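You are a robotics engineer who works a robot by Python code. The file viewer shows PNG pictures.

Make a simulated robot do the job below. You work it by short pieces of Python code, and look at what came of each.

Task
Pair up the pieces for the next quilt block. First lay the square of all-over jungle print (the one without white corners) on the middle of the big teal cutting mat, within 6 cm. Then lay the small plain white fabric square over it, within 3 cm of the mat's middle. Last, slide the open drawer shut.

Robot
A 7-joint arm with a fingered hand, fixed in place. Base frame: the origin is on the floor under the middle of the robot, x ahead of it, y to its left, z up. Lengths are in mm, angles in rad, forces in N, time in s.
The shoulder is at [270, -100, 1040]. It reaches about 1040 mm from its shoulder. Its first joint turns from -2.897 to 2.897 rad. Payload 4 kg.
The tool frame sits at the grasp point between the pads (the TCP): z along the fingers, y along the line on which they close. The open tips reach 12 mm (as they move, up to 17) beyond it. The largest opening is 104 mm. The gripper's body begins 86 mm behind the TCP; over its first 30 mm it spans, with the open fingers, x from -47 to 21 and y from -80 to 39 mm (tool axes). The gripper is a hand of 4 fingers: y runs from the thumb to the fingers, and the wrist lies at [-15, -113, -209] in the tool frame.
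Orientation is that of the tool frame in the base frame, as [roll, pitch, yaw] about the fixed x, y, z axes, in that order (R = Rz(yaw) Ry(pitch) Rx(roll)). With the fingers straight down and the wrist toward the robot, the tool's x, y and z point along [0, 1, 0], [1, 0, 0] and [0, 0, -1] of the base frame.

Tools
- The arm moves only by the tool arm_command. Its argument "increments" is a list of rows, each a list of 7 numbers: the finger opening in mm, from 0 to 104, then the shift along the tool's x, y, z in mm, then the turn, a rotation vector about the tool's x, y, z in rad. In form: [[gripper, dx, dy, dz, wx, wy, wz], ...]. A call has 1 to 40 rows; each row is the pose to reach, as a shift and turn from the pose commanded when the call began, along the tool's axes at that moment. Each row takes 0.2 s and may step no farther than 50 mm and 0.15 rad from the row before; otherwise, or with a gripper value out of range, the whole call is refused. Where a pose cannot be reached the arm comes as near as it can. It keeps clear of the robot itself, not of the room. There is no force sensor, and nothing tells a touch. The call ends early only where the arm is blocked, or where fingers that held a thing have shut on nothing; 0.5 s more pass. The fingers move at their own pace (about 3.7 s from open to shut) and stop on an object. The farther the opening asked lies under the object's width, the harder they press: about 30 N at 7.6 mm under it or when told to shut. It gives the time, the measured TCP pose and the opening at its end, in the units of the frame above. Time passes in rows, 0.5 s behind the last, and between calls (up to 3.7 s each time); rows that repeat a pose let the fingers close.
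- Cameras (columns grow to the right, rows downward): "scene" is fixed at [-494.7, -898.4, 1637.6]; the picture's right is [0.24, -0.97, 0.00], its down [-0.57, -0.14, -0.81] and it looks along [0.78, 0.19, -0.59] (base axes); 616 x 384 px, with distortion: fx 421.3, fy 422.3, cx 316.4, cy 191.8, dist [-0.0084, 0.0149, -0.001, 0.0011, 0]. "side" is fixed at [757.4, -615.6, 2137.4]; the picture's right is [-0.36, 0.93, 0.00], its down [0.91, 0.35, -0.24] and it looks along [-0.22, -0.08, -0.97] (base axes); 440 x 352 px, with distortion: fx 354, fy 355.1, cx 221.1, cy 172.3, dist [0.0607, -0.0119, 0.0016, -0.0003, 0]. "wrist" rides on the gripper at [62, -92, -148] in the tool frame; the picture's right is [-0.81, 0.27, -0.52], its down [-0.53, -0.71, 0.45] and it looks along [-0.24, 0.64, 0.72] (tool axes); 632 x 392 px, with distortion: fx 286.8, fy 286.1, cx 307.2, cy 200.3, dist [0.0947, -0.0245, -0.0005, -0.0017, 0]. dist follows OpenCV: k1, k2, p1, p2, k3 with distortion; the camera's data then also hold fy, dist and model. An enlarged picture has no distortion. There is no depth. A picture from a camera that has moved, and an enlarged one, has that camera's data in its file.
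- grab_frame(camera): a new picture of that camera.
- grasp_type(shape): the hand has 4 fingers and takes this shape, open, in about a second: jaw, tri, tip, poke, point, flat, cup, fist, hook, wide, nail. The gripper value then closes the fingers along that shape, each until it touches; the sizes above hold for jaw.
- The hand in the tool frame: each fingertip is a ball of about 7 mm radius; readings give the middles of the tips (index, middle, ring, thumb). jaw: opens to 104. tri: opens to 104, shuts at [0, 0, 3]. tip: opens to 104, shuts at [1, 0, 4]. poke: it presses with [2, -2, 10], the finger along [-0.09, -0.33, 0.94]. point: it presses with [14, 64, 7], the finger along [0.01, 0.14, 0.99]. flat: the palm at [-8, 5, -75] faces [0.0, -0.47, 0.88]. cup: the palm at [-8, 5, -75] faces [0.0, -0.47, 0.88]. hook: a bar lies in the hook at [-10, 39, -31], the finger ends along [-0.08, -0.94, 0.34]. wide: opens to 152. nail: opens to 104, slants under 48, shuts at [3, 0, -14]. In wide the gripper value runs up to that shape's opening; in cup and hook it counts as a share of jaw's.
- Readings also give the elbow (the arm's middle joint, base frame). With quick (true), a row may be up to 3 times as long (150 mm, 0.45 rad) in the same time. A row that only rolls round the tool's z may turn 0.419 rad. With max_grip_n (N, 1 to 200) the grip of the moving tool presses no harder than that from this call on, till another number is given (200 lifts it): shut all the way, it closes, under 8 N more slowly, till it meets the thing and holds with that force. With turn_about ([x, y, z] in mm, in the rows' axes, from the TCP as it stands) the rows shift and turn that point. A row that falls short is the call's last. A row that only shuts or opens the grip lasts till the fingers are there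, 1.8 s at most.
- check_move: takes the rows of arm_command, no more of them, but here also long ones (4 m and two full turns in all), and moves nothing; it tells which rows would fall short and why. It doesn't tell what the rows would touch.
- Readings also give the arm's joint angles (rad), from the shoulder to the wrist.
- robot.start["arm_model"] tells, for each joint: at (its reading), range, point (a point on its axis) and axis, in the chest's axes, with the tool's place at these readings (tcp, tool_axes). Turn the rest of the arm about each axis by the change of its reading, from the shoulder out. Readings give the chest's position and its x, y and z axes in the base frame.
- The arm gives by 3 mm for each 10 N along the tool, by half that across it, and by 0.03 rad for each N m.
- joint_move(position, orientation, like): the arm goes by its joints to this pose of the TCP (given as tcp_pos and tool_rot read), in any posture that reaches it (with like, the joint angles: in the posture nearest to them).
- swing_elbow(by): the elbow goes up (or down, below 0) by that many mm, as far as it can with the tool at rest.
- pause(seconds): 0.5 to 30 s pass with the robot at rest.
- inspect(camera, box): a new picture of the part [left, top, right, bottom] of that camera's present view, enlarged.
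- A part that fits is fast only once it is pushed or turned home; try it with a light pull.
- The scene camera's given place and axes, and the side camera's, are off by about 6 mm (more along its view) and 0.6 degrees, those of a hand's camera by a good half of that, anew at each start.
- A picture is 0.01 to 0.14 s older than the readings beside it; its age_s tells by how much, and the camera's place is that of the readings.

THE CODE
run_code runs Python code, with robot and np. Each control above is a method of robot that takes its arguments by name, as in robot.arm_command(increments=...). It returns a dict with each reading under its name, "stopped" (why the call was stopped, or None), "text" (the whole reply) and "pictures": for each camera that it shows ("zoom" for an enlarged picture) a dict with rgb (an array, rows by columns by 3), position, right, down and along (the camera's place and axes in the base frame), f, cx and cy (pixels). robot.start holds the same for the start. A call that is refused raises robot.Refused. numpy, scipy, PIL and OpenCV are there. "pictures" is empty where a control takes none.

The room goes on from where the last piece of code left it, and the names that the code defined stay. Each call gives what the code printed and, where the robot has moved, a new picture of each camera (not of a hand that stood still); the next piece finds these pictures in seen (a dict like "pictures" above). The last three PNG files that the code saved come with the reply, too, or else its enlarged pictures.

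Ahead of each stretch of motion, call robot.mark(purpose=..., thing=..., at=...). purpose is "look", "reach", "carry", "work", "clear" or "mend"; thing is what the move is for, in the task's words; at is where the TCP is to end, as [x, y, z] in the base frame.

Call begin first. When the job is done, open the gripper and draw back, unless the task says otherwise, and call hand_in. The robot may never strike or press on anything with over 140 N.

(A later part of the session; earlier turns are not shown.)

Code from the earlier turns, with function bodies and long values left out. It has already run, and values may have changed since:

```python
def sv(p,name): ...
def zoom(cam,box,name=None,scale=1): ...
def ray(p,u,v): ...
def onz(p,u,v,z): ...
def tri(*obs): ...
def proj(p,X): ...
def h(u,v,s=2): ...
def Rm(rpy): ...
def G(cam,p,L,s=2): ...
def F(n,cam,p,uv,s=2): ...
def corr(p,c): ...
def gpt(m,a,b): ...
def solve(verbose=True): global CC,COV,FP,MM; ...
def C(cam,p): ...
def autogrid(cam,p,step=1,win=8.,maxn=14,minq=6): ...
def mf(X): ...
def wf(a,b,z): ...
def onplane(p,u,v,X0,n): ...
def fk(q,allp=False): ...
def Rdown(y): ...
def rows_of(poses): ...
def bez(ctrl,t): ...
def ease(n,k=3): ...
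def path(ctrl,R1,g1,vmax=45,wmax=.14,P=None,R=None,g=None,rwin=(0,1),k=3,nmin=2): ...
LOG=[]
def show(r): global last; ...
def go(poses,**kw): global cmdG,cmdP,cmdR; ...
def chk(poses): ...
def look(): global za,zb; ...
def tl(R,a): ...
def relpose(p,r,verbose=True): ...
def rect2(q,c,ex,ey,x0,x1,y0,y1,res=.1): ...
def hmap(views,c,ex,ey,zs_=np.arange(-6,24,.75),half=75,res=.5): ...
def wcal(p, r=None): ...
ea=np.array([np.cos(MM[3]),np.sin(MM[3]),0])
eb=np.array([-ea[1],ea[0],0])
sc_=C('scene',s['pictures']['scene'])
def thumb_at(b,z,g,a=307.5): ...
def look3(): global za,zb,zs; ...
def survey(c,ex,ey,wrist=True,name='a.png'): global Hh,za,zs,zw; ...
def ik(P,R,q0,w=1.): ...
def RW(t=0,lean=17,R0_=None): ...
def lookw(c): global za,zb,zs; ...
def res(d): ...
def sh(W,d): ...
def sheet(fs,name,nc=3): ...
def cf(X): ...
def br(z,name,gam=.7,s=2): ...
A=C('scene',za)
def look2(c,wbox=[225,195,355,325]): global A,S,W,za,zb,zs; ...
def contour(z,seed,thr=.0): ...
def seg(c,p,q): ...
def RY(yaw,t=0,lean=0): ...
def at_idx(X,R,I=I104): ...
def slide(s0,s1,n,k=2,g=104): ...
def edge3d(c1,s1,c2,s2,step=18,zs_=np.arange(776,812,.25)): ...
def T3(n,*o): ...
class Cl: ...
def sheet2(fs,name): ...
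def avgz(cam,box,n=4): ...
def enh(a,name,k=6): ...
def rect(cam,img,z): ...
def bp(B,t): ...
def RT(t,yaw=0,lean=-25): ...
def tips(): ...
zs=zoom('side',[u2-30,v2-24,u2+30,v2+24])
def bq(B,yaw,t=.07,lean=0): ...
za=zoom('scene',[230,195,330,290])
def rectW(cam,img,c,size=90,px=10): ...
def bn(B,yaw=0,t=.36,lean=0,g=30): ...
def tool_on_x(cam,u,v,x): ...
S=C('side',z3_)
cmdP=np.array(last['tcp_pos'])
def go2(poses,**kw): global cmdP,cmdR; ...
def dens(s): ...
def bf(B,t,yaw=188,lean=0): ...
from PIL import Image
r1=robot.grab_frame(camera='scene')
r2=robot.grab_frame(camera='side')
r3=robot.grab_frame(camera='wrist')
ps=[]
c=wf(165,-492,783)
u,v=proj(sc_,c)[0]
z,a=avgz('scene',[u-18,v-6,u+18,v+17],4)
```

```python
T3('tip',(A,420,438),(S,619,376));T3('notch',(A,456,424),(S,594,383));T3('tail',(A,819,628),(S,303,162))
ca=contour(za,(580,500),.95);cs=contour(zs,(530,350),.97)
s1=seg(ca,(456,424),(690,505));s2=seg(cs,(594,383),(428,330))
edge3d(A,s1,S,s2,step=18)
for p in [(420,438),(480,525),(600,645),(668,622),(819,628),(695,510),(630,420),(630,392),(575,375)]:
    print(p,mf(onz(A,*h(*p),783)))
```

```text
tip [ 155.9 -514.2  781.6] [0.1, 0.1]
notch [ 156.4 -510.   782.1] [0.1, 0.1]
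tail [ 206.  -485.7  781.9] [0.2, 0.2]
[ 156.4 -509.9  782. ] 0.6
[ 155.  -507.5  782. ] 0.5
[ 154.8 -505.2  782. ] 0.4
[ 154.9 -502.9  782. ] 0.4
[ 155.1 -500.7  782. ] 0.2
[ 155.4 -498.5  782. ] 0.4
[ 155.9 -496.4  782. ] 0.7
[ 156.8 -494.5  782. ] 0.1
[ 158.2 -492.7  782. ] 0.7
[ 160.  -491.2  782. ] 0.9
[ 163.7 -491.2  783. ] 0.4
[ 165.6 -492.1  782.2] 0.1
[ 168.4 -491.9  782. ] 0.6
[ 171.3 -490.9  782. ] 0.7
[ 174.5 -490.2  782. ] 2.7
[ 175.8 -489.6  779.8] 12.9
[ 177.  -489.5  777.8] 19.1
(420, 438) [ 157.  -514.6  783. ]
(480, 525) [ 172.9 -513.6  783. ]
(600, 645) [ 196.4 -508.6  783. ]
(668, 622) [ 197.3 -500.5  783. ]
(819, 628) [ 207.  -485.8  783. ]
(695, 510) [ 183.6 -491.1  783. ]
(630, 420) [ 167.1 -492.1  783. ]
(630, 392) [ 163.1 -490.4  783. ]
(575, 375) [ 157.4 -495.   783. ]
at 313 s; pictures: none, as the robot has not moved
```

```python
for i,(P,R,g,r) in enumerate(LOG):
    Pm=np.array(r['tcp_pos']);Rr=Rm(r['tool_rot']);ft=np.array(r['fingertips'])
    ti=mf(Pm+Rr@ft[0]);tt=mf(Pm+Rr@ft[3])
    y=R[:,1];yaw=np.degrees(np.arctan2(y@eb,y@ea));t=np.arcsin(-y[2]);ln=np.degrees(np.arcsin(-R[2,0]))
    print(i,r['time_s'],r['shape'],'g',round(g),r['finger_gap'],'yaw%.0f t%.2f l%.0f'%(yaw,t,ln),'cz%.1f dz%.1f'%(P[2],Pm[2]-P[2]),'I',ti,'T',tt,ft[0][1:],ft[3][1:],(r['stopped'] or '')[:20])
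```

```text
118.2 tip g 0 9.9 yaw20 t-0.02 l-0 cz792.1 dz-0.5 I [ 182.2 -411.9  789.3] T [ 171.8 -417.7  790.8] [6.1 2.4] [-5.7  0.7] 
44 119.5 tip g 0 0.2 yaw20 t-0.02 l-0 cz810.1 dz-5.3 I [ 185.  -413.8  800.7] T [ 174.  -418.2  801.7] [6.5 4.2] [-5.4  3. ] stopped in row 5: th
45 124.2 tip g 104 98.5 yaw4 t0.06 l-0 cz793.0 dz1.2 I [ 187.2 -397.3  789.2] T [  69.  -406.3  796.6] [58.1  1.7] [-60.6   1. ] 
46 126.2 tip g 104 90.4 yaw-4 t0.06 l3 cz792.7 dz1.4 I [ 186.5 -430.1  787.6] T [  70.8 -421.   796.5] [55.8  3.4] [-60.6   1. ] 
47 135.4 tip g 104 90.8 yaw5 t0.06 l6 cz792.7 dz2.6 I [ 211.2 -492.4  787.8] T [ 103.7 -501.7  797.3] [47.6  5.2] [-60.6   1. ] 
48 141.2 tip g 104 90.3 yaw5 t0.04 l6 cz790.5 dz3.1 I [ 212.  -512.2  788.1] T [ 100.1 -521.8  794. ] [51.8  4.4] [-60.6   1. ] 
49 152.0 tip g 104 61.8 yaw-10 t0.06 l4 cz791.5 dz4.5 I [ 329.9 -502.   788.8] T [ 238.5 -486.5  797.7] [32.4  5.7] [-60.6   1. ] 
50 157.4 tip g 104 92.7 yaw-10 t0.06 l-0 cz808.8 dz-0.9 I [ 276.3 -469.5  802.3] T [ 158.9 -450.2  810.6] [58.7  2. ] [-60.6   1. ] 
51 161.6 nail g 104 93.2 yaw-10 t0.06 l-0 cz808.8 dz-1.0 I [ 275.2 -470.5  802.4] T [ 159.  -450.2  810.5] [57.7  1.9] [-60.6   1. ] 
52 165.7 nail g 28 27.6 yaw-20 t0.00 l-0 cz798.0 dz-0.8 I [ 278.8 -465.2  809.9] T [ 237.8 -451.7  812.5] [ 20.7 -12.6] [-22.5 -15.4] 
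53 166.9 nail g 28 27.6 yaw-20 t-0.00 l-0 cz777.3 dz-1.3 I [ 278.2 -466.4  788.7] T [ 237.2 -452.8  791.3] [ 20.7 -12.6] [-22.5 -15.4] 
54 170.0 nail g 0 0.0 yaw-20 t-0.00 l-0 cz775.3 dz0.5 I [ 261.6 -462.5  790.4] T [ 251.7 -461.3  790.7] [  3.3 -14.6] [ -6.4 -14.9] 
55 171.5 nail g 0 0.0 yaw-20 t-0.00 l-0 cz797.3 dz1.2 I [ 265.9 -459.5  812.9] T [ 254.1 -459.1  813.4] [  4.8 -14.4] [ -6.4 -14.9] 
56 174.2 nail g 36 36.8 yaw-16 t0.20 l-0 cz779.6 dz1.4 I [ 306.6 -490.5  789.2] T [ 259.  -476.6  801.2] [ 25.3 -13.4] [-25.7 -15.5] 
57 175.3 nail g 36 36.0 yaw-16 t0.20 l-0 cz778.8 dz1.2 I [ 294.3 -486.7  788.3] T [ 246.6 -473.   800.2] [ 25.3 -13.4] [-25.7 -15.5] 
58 176.2 nail g 36 35.7 yaw-16 t0.20 l-0 cz787.3 dz0.4 I [ 280.5 -483.6  796.3] T [ 233.8 -470.4  807.9] [ 24.2 -13.6] [-25.7 -15.5] 
59 179.9 nail g 104 95.9 yaw-16 t0.07 l-0 cz787.3 dz4.3 I [ 300.4 -487.   787.7] T [ 187.7 -455.9  792.8] [57.9  0.7] [-59.2   2.1] 
60 185.1 nail g 104 98.6 yaw-16 t0.09 l-0 cz786.8 dz6.5 I [ 339.2 -495.9  788. ] T [ 225.4 -464.1  794.8] [59.2  1.7] [-59.2   2.1] 
61 186.4 nail g 104 103.6 yaw-16 t0.09 l-0 cz789.3 dz2.1 I [ 319.7 -489.9  786. ] T [ 203.8 -457.1  793.2] [61.5  1.4] [-59.2   2.1] 
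62 187.5 nail g 104 97.3 yaw-16 t0.09 l-0 cz801.3 dz0.4 I [ 291.4 -479.9  793.9] T [ 180.4 -449.8  804.4] [56.2  3.3] [-59.2   2.1] 
63 190.6 nail g 104 100.1 yaw-16 t0.98 l-0 cz842.9 dz0.9 I [ 264.8 -469.   796.7] T [ 205.  -454.3  891.9] [54.2  3.6] [-59.2   2.1] 
64 193.4 nail g 104 104.2 yaw-16 t0.07 l-0 cz788.8 dz3.3 I [ 291.4 -481.3  787. ] T [ 176.8 -449.5  793.7] [59.9  1.4] [-59.2   2.1] 
65 197.3 nail g 104 104.2 yaw-16 t0.88 l-0 cz838.9 dz0.6 I [ 216.2 -452.6  791.9] T [ 143.  -433.1  883.7] [59.9  2.4] [-59.2   2.1] 
66 199.2 nail g 104 104.2 yaw-0 t0.38 l-23 cz842.0 dz1.2 I [ 273.9 -449.5  819.2] T [ 163.2 -451.1  863.3] [59.9  2.4] [-59.2   2.1] 
67 200.1 tri g 104 99.3 yaw-0 t0.38 l-23 cz842.0 dz1.2 I [ 270.7 -442.2  821.9] T [ 163.2 -451.   863.3] [56.   4.3] [-59.2   2.1] 
68 204.2 tri g 14 13.5 yaw-0 t0.38 l-23 cz814.1 dz0.0 I [ 232.6 -439.3  809. ] T [ 205.2 -449.2  816.9] [14.1  4.4] [-14.4   2.8] 
69 205.8 tri g 14 14.5 yaw-16 t0.07 l-0 cz820.8 dz0.6 I [ 188.  -439.   816.1] T [ 157.6 -439.6  819.1] [14.1  4.4] [-15.1   3.4] 
70 206.7 tip g 104 102.6 yaw-16 t0.07 l-0 cz820.8 dz0.4 I [ 226.5 -459.2  814. ] T [ 114.8 -428.4  823.4] [57.7  3.1] [-58.5   1.9] 
71 211.4 tip g 104 91.1 yaw-16 t0.07 l-0 cz792.8 dz3.4 I [ 359.6 -476.9  789.9] T [ 253.  -447.7  797.9] [50.7  3.3] [-60.1   1.9] 
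72 222.2 tip g 104 98.7 yaw-92 t0.07 l-0 cz799.0 dz-0.7 I [ 326.6 -476.6  792.6] T [ 330.6 -361.1  800.8] [57.2  1.4] [-58.7   1.9] 
73 224.3 tip g 104 98.9 yaw-92 t0.08 l-0 cz788.5 dz4.5 I [ 343.6 -479.9  788.1] T [ 348.5 -360.3  795.1] [61.2  0.8] [-58.7   1.9] 
74 226.3 tip g 104 98.8 yaw-92 t0.08 l-16 cz799.3 dz1.0 I [ 350.8 -475.4  792.7] T [ 354.8 -358.2  803.2] [57.7  2.7] [-60.1   2.2] 
75 229.0 tip g 104 104.1 yaw-62 t0.11 l-0 cz782.6 dz10.6 I [ 371.  -481.   788.5] T [ 315.3 -372.9  795. ] [61.7  0.6] [-60.1   2.2] 
76 229.7 tip g 104 97.3 yaw-62 t0.11 l-0 cz782.7 dz9.6 I [ 383.3 -481.9  786.8] T [ 329.4 -375.2  793.5] [60.4  1.4] [-59.3   2.8] 
77 232.9 tip g 104 100.1 yaw-0 t0.19 l-0 cz806.3 dz1.2 I [ 348.7 -480.8  793.2] T [ 238.1 -481.6  815.9] [53.6  4.3] [-59.3   2.8] 
78 238.1 tip g 104 103.3 yaw-0 t0.66 l-0 cz829.2 dz-1.1 I [ 258.7 -466.3  790.8] T [ 165.3 -468.1  862.1] [58.2  2.2] [-59.3   2.8] 
79 239.9 tip g 104 97.0 yaw-0 t0.42 l-0 cz812.3 dz1.5 I [ 280.2 -465.9  788.8] T [ 172.1 -467.7  834.7] [58.2  2.2] [-59.3   2.8] 
80 242.0 tip g 104 103.6 yaw0 t0.33 l-0 cz820.5 dz0.3 I [ 320.  -468.4  799.4] T [ 207.6 -468.7  838.7] [58.7  2.5] [-60.3   1.8] 
81 242.9 nail g 104 103.6 yaw0 t0.33 l-0 cz820.5 dz0.4 I [ 319.8 -468.3  799.5] T [ 207.5 -468.8  838.8] [58.7  2.5] [-60.3   1.8] 
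82 246.5 nail g 30 30.3 yaw-0 t0.36 l-0 cz789.4 dz0.9 I [ 347.5 -466.5  795.5] T [ 305.5 -466.7  812.4] [ 22.3 -14. ] [-22.9 -15. ] 
83 248.0 nail g 30 31.3 yaw-0 t0.36 l-0 cz779.9 dz4.9 I [ 330.3 -466.   790.5] T [ 287.5 -465.7  806.7] [ 22.8 -14.2] [-22.9 -15. ] 
84 249.0 nail g 30 30.3 yaw-0 t0.36 l-0 cz788.6 dz0.5 I [ 329.1 -466.3  794.6] T [ 287.4 -465.8  811.2] [ 22.  -14.1] [-22.9 -15. ] 
85 252.7 nail g 30 30.7 yaw100 t0.00 l0 cz814.0 dz0.6 I [ 302.7 -442.6  828.8] T [ 309.9 -486.9  829.5] [ 22.  -14.1] [-22.9 -15. ] 
86 253.6 jaw g 104 92.6 yaw100 t0.00 l0 cz814.0 dz0.6 I [ 292.7 -411.2  810.8] T [ 317.4 -521.2  812.2] [54.5  4.2] [-58.1   2. ] 
87 258.6 jaw g 26 27.6 yaw100 t-0.00 l-0 cz792.0 dz2.5 I [ 299.  -446.7  791. ] T [ 311.5 -487.7  791.9] [18.4  3.6] [-24.2   2.5] 
88 259.8 jaw g 0 26.8 yaw100 t-0.01 l-0 cz787.0 dz7.4 I [ 300.3 -442.8  790.2] T [ 314.3 -485.1  791.5] [21.4  4.2] [-22.7   2.9] stopped in row 1: th
89 260.6 jaw g 0 25.8 yaw100 t-0.01 l-0 cz788.5 dz5.0 I [ 300.8 -444.   789.7] T [ 312.6 -486.7  789.7] [20.6  3.9] [-23.5   3.7] 
90 262.1 jaw g 0 24.2 yaw100 t-0.01 l-0 cz790.0 dz3.7 I [ 298.7 -445.   789.8] T [ 312.4 -484.8  790.1] [20.7  4.1] [-20.9   3.4] 
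91 266.9 jaw g 26 26.8 yaw-170 t0.03 l-3 cz820.0 dz1.2 I [ 100.5 -529.1  816.9] T [ 140.4 -515.5  818.3] [20.7  4.1] [-20.9   3.4] 
92 267.8 tip g 104 97.7 yaw-170 t0.03 l-3 cz820.0 dz0.9 I [  61.7 -528.9  817. ] T [ 177.7 -509.1  820.7] [58.8  2.4] [-58.9   1.7] 
93 270.0 tip g 104 97.7 yaw-168 t0.08 l-5 cz793.3 dz1.9 I [ 122.9 -518.6  788.7] T [ 237.7 -494.4  797.7] [58.8  2.4] [-58.9   1.7] 
94 272.2 tip g 104 103.9 yaw-168 t0.10 l-5 cz787.0 dz6.0 I [ 191.3 -552.3  788.7] T [ 309.6 -528.9  794.9] [61.8  0.5] [-58.9   1.7] 
95 274.3 tip g 104 91.1 yaw-175 t0.10 l-36 cz808.4 dz-1.3 I [ 277.1 -557.4  798. ] T [ 381.  -548.5  811.8] [46.2  4.8] [-58.9   1.7] 
96 291.0 tip g 104 98.8 yaw-165 t0.62 l-0 cz818.4 dz5.1 I [ 242.2 -542.   789.4] T [ 336.4 -517.7  854.7] [58.3  2.2] [-58.9   1.7] 
97 293.8 tip g 104 97.1 yaw-165 t0.11 l-0 cz783.3 dz9.8 I [ 238.9 -526.5  787.1] T [ 351.9 -496.   795.3] [58.4  2.2] [-58.9   1.7] 
98 306.1 tip g 104 103.6 yaw-175 t0.09 l-0 cz812.7 dz-1.4 I [ 116.4 -495.6  804.3] T [ 232.3 -486.6  815. ] [57.9  1.7] [-58.9   1.7] 
99 307.0 wide g 152 151.2 yaw-175 t0.09 l-0 cz812.7 dz-1.6 I [  91.9 -504.1  817.8] T [ 256.8 -485.1  833.5] [ 82.8 -14.3] [-83.9 -14.9] 
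100 307.9 flat g 104 96.0 yaw-175 t0.09 l-0 cz812.7 dz-1.6 I [  79.5 -511.   825.2] T [ 124.9 -548.   852.3] [ 95.  -22.9] [ 50.6 -46.1] 
101 310.0 flat g 104 0.1 yaw-172 t0.38 l-0 cz785.6 dz6.9 I [ 126.8 -517.2  789. ] T [ 164.1 -540.   819.1] [ 97.9 -27.5] [ 56.6 -46.4] 
102 312.8 flat g 104 95.8 yaw-172 t0.86 l-0 cz874.0 dz0.0 I [ 174.7 -510.   817.2] T [ 187.3 -537.7  862.2] [ 96.2 -24.2] [ 56.6 -47.2]
at 313 s; pictures: none, as the robot has not moved
```

```python
R0=RY(189,-.02,0)
robot.mark(purpose='reach',thing='small plain white fabric square',at=[float(x) for x in wf(177,-500.5,792)])
ps=path([wf(200,-497,850),wf(177,-500.5,822)],R0,104)
r=go2(ps,max_grip_n=8)
r=robot.grasp_type(shape='tip');cmdG=104;show(r)
ps=[(wf(177,-500.5,822-24*s),R0,20) for s in ease(15,3)]
r=go2(ps,max_grip_n=8)
look2(wf(177,-500,783))
```

```text
time_s: 314.9
tcp_pos: [162.1, -561.6, 819.6]
tool_rot: [3.118, 0.005, 2.515]
finger_gap: 95.8
shape: flat
fingertips: [[12.0, 96.2, -24.2], [-10.8, 106.1, -18.4], [-33.5, 98.0, -23.7], [40.5, 56.2, -48.3]]
joint angles: [-0.564, -1.229, -1.958, 1.709, -0.635, 1.461, -2.115]
elbow: [-52.2, -349.0, 1171.1]
joints allow a turn about the tool's z of: [6.283, -1.396]
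chest position: [270.1, -2.4, 1038.7]
chest axes: [[1.0, 0.0, -0.0008], [0.0, 1.0, 0.0022], [0.0008, -0.0022, 1.0]]
stopped None cmd [ 163.4 -562.2  822. ] err [-1.3  0.6 -2.4] rot err [-0.004 -0.005 -0.005]
tips world [[208.3, -477.0, 846.0], [232.7, -482.3, 840.6], [246.3, -502.3, 845.8], [161.4, -493.1, 869.0]]
[array([  85.1, -529.2,  846. ]), array([  71.5, -508.3,  840.6]), array([  75.9, -484.6,  845.8]), array([ 129.7, -551. ,  869. ])]
time_s: 315.8
tcp_pos: [162.1, -561.7, 819.7]
tool_rot: [3.121, 0.002, 2.512]
finger_gap: 100.0
shape: tip
fingertips: [[0.7, 58.6, 1.9], [-9.3, -5.0, -42.2], [-25.3, -6.4, -49.1], [10.3, -52.6, 4.5]]
joint angles: [-0.564, -1.227, -1.958, 1.709, -0.637, 1.459, -2.114]
elbow: [-52.2, -347.1, 1170.5]
chest position: [270.2, -2.3, 1038.7]
chest axes: [[1.0, 0.0, -0.0008], [0.0, 1.0, 0.0022], [0.0008, -0.0022, 1.0]]
stopped None cmd [ 163.4 -562.2  822. ] err [-1.3  0.5 -2.3] rot err [-0.001 -0.002 -0.002]
tips world [[196.1, -513.9, 819.0], [166.1, -571.9, 861.8], [178.1, -582.5, 868.7], [122.9, -598.1, 814.1]]
time_s: 320.7
tcp_pos: [163.7, -562.5, 798.4]
tool_rot: [3.121, 0.005, 2.515]
finger_gap: 21.4
shape: tip
fingertips: [[1.2, 17.3, 4.8], [-9.4, -3.8, -47.1], [-25.0, -7.1, -55.6], [0.4, -18.1, 3.9]]
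joint angles: [-0.579, -1.253, -1.993, 1.703, -0.658, 1.428, -2.124]
elbow: [-50.5, -352.9, 1154.7]
joints allow a turn about the tool's z of: [6.283, -1.396]
chest position: [270.2, -2.3, 1038.7]
chest axes: [[1.0, 0.0, -0.0008], [0.0, 1.0, 0.0022], [0.0008, -0.0022, 1.0]]
stopped None cmd [ 163.4 -562.2  798. ] err [ 0.3 -0.3  0.4] rot err [-0.001 -0.005 -0.005]
tips world [[172.9, -547.7, 794.0], [168.3, -571.7, 845.5], [178.9, -583.7, 854.0], [152.8, -576.9, 794.1]]
[array([ 160. , -504.1,  794. ]), array([ 180.2, -490.3,  845.5]), array([ 181.1, -474.4,  854. ]), array([ 194.8, -497.6,  794.1])]
at 321 s; pictures: scene, wrist, side, a.png, b.png, c.png
```

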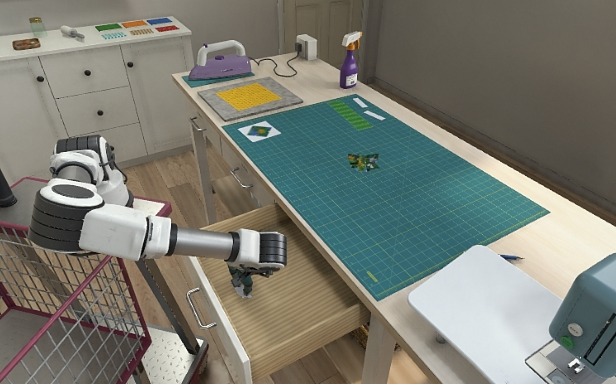

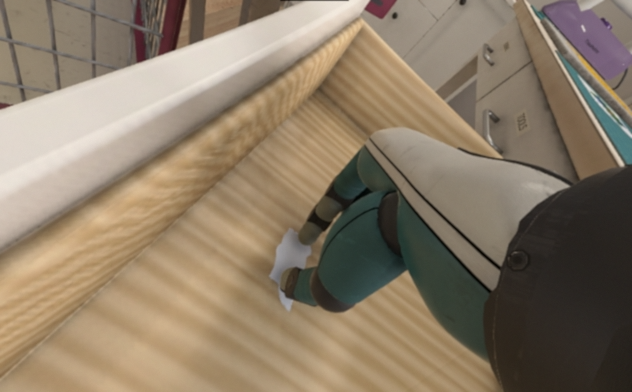

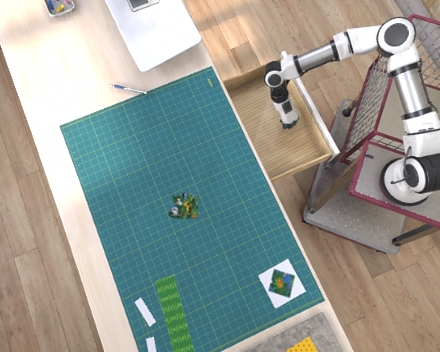

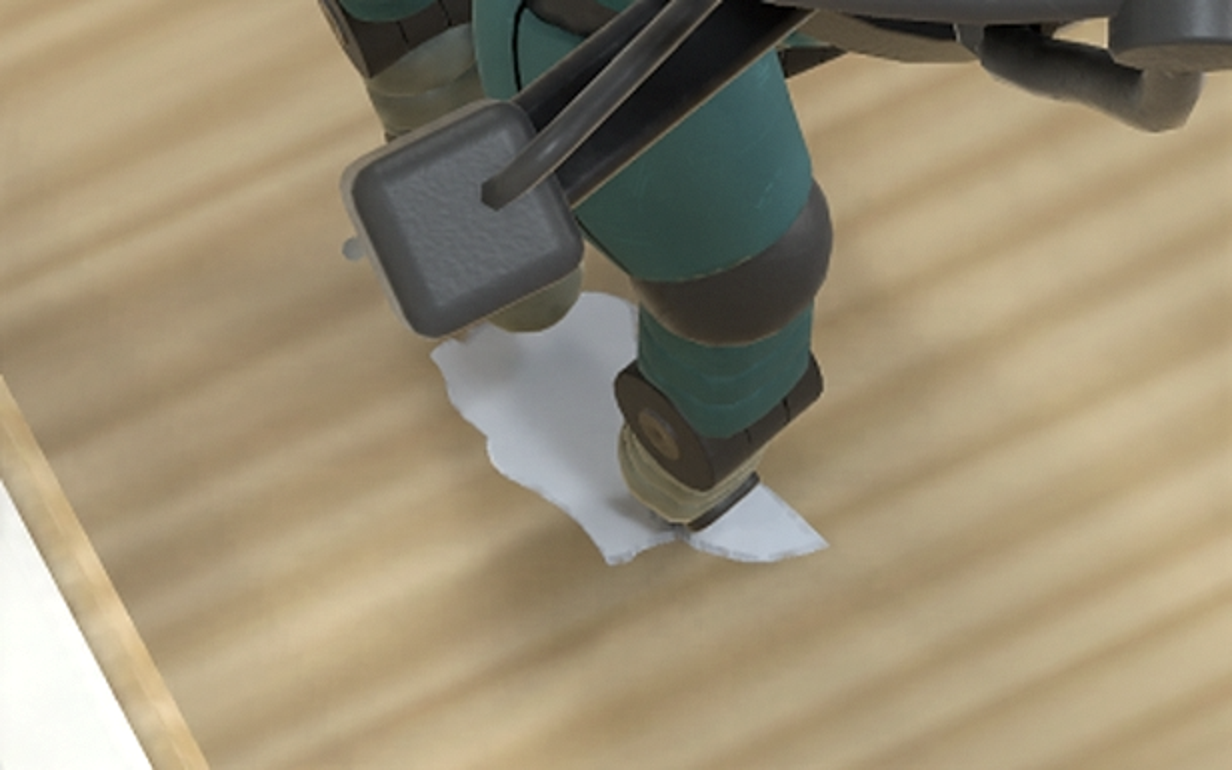

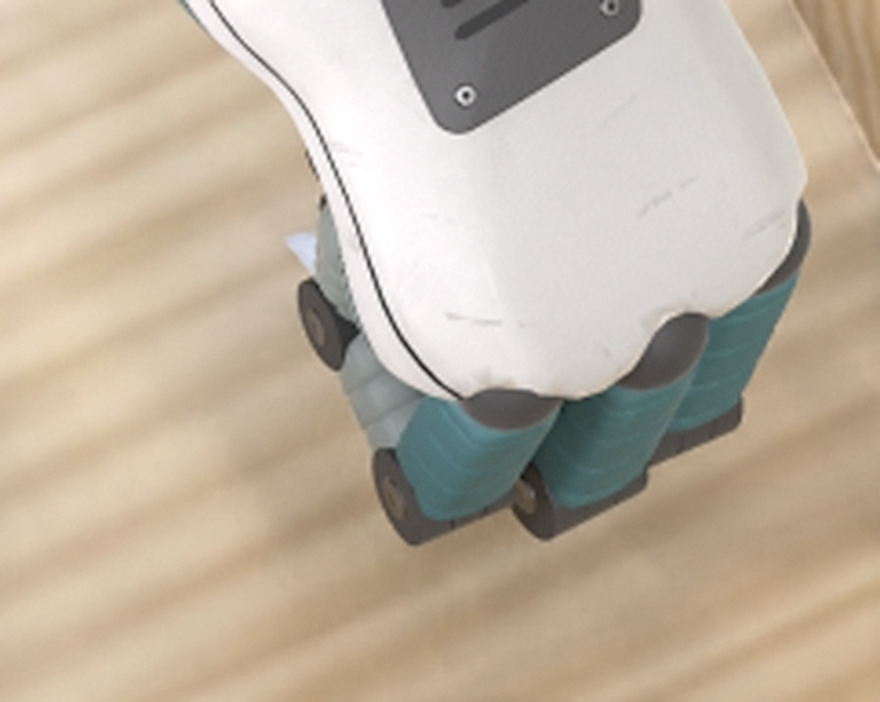

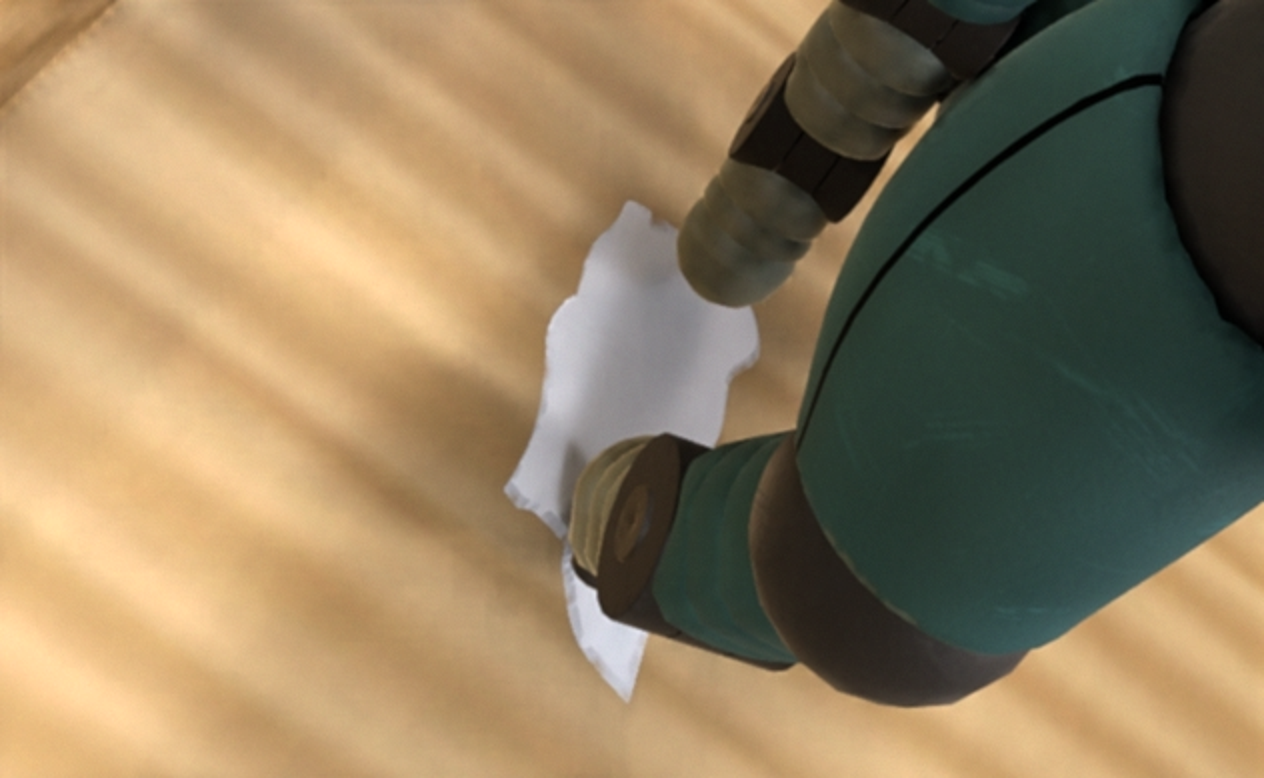

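```python
robot.mark(purpose='mend',thing='small plain white fabric square',at=[float(x) for x in wf(302,-500.5,792)])
ps=[(wf(176.5,-500.5,794),R0,20),(wf(176,-500.5,791.5),R0,20),(wf(176,-500.5,791.5),R0,20),(wf(188,-500.5,791.5),R0,13),(wf(295,-500.5,791.5),R0,13),(wf(302,-500.5,791.5),R0,13)]
chk(ps)
r=go2(ps,max_grip_n=8,quick=True)
look2(wf(302,-500,783))
```

```text
6 every row is in reach
fingertips at the last pose, as now bent (base frame): [[84.0, -636.0, 787.0], [79.0, -659.0, 838.0], [90.0, -671.0, 846.0], [64.0, -665.0, 788.0]]
time_s: 322.4
tcp_pos: [75.3, -648.3, 791.8]
tool_rot: [3.118, 0.005, 2.512]
finger_gap: 12.8
shape: tip
fingertips: [[2.1, 6.9, 1.6], [-8.5, -3.2, -55.1], [-24.8, -6.9, -62.7], [0.9, -5.4, 0.4]]
joint angles: [-0.707, -1.318, -2.098, 1.234, -0.639, 1.653, -2.379]
elbow: [-22.6, -394.3, 1128.9]
joints allow a turn about the tool's z of: [2.443, -0.873]
chest position: [270.2, -2.1, 1038.7]
chest axes: [[1.0, 0.0, -0.0008], [0.0, 1.0, 0.002], [0.0008, -0.002, 1.0]]
stopped None cmd [  74.7 -650.4  791.5] err [0.6 2.1 0.3] rot err [-0.004 -0.005 -0.002]
tips world [[77.7, -641.5, 790.4], [79.3, -656.8, 846.9], [90.2, -669.5, 854.4], [71.4, -652.1, 791.3]]
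[array([ 293.6, -504.7,  790.4]), array([ 303.3, -492.7,  846.9]), array([ 304.5, -476.1,  854.4]), array([ 305.6, -501.6,  791.3])]
at 322 s; pictures: scene, wrist, side, a.png, b.png, c.png
```

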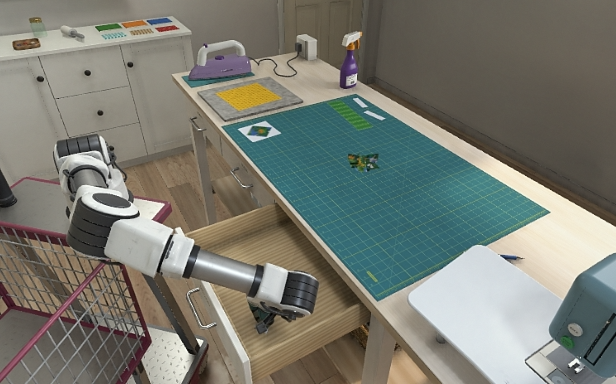

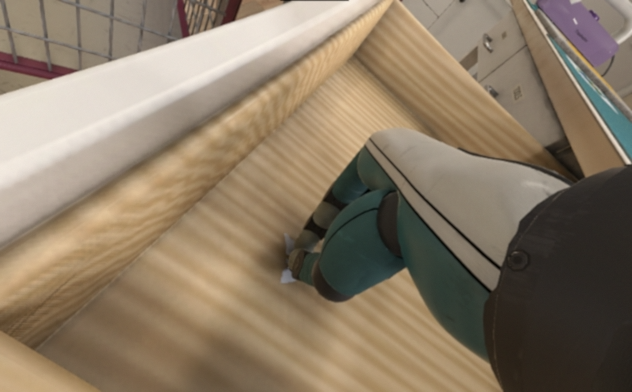

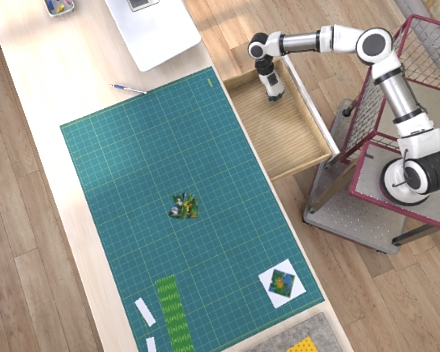

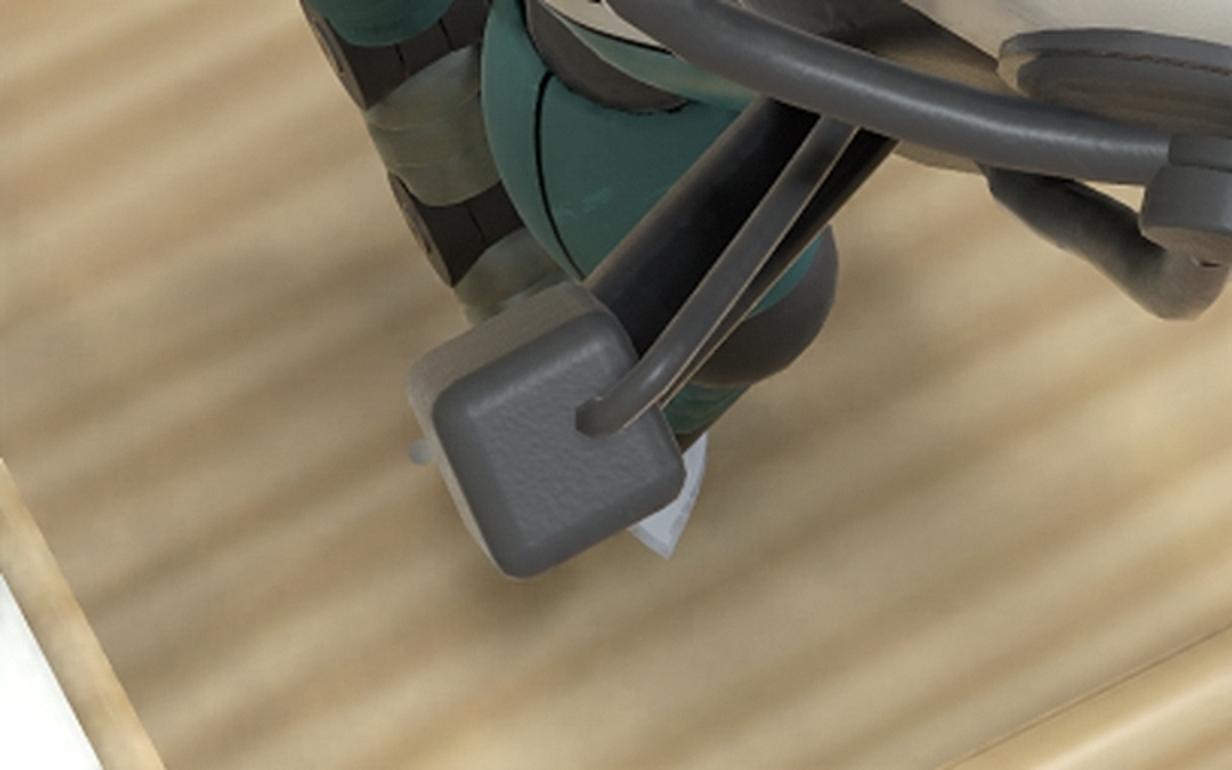

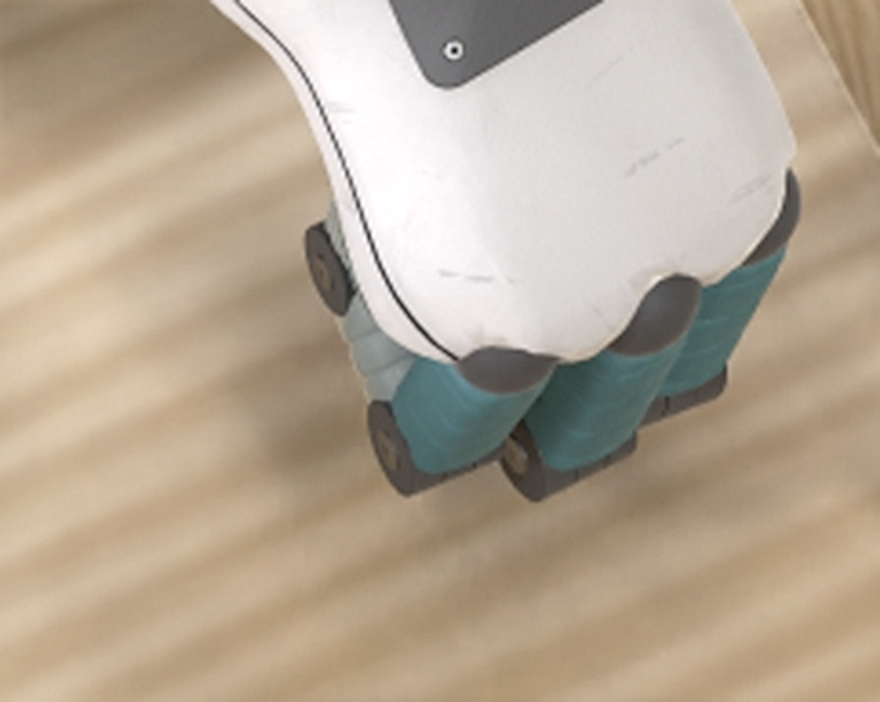

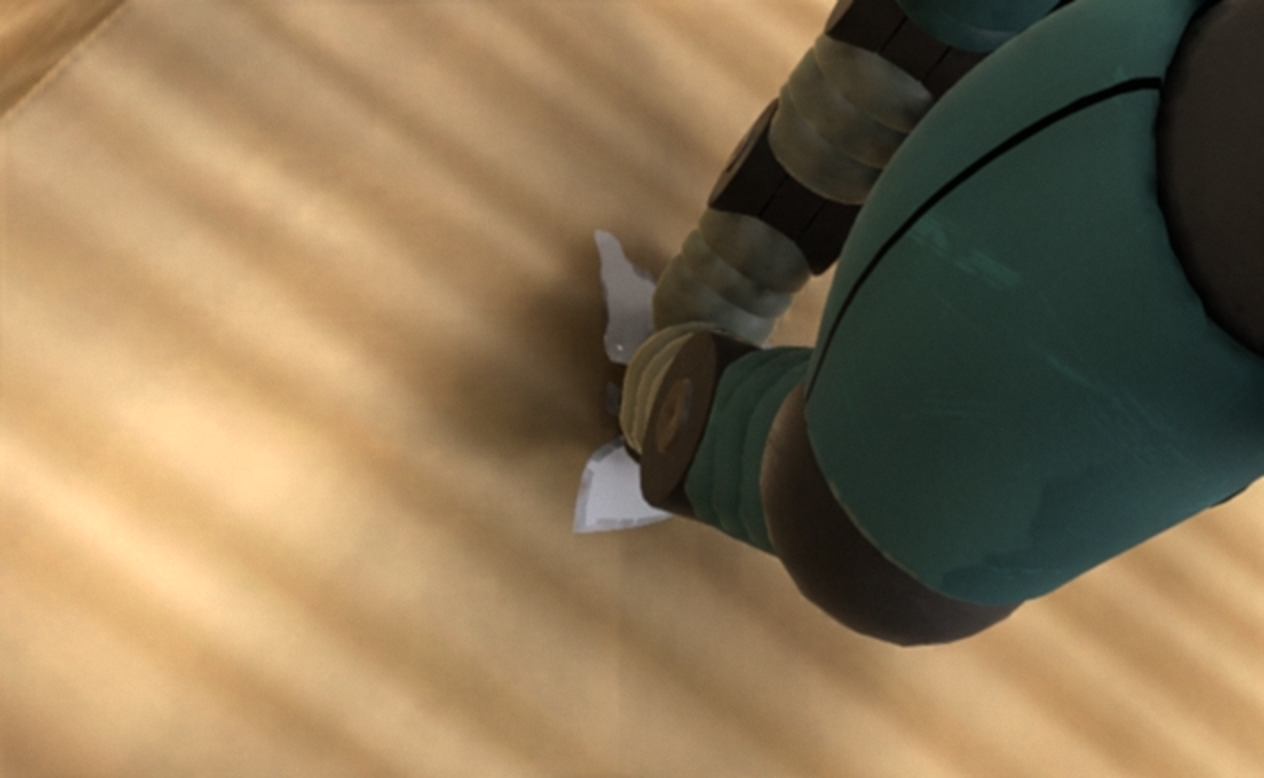

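```python
z,a=avgz('wrist',[255,225,335,290],4);br(dict(rgb=a),'d.png',.6)
robot.mark(purpose='carry',thing='small plain white fabric square',at=[float(x) for x in wf(302,-500.5,808)])
ps=[(cmdP,R0,0)]+[(wf(302,-500.5,z_),R0,0) for z_ in (793,796,801,806,808)]
r=go2(ps,max_grip_n=6)
look2(wf(302,-500,783))
Image.open('d.png').save('b.png')
```

```text
time_s: 324.1
tcp_pos: [72.9, -650.0, 806.6]
tool_rot: [3.123, 0.004, 2.511]
finger_gap: 0.1
shape: tip
fingertips: [[1.4, 5.7, 4.0], [-7.5, -2.6, -48.4], [-25.0, -6.7, -54.6], [0.2, -7.3, 3.5]]
joint angles: [-0.703, -1.299, -2.086, 1.232, -0.634, 1.672, -2.374]
elbow: [-22.9, -395.8, 1134.2]
joints allow a turn about the tool's z of: [2.443, -0.873]
chest position: [270.1, -2.6, 1038.7]
chest axes: [[1.0, 0.0, -0.0008], [0.0, 1.0, 0.0024], [0.0008, -0.0024, 1.0]]
stopped in row 6: the held thing left the tool; the commanded pose is now the measured one
stopped stopped in row 6: the held thing left the tool; the commanded pose is now the measured one cmd [  74.7 -650.4  808. ] err [-1.8  0.4 -1.4] rot err [ 0.001 -0.004 -0.001]
tips world [[75.2, -644.5, 802.7], [76.7, -657.1, 855.0], [88.4, -670.8, 861.2], [68.5, -655.7, 803.0]]
[array([ 297.6, -504.3,  802.7]), array([ 305.4, -494.3,  855. ]), array([ 306.8, -476.4,  861.2]), array([ 310.2, -501.1,  803. ])]
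at 324 s; pictures: scene, wrist, side, a.png, c.png, b.png
```

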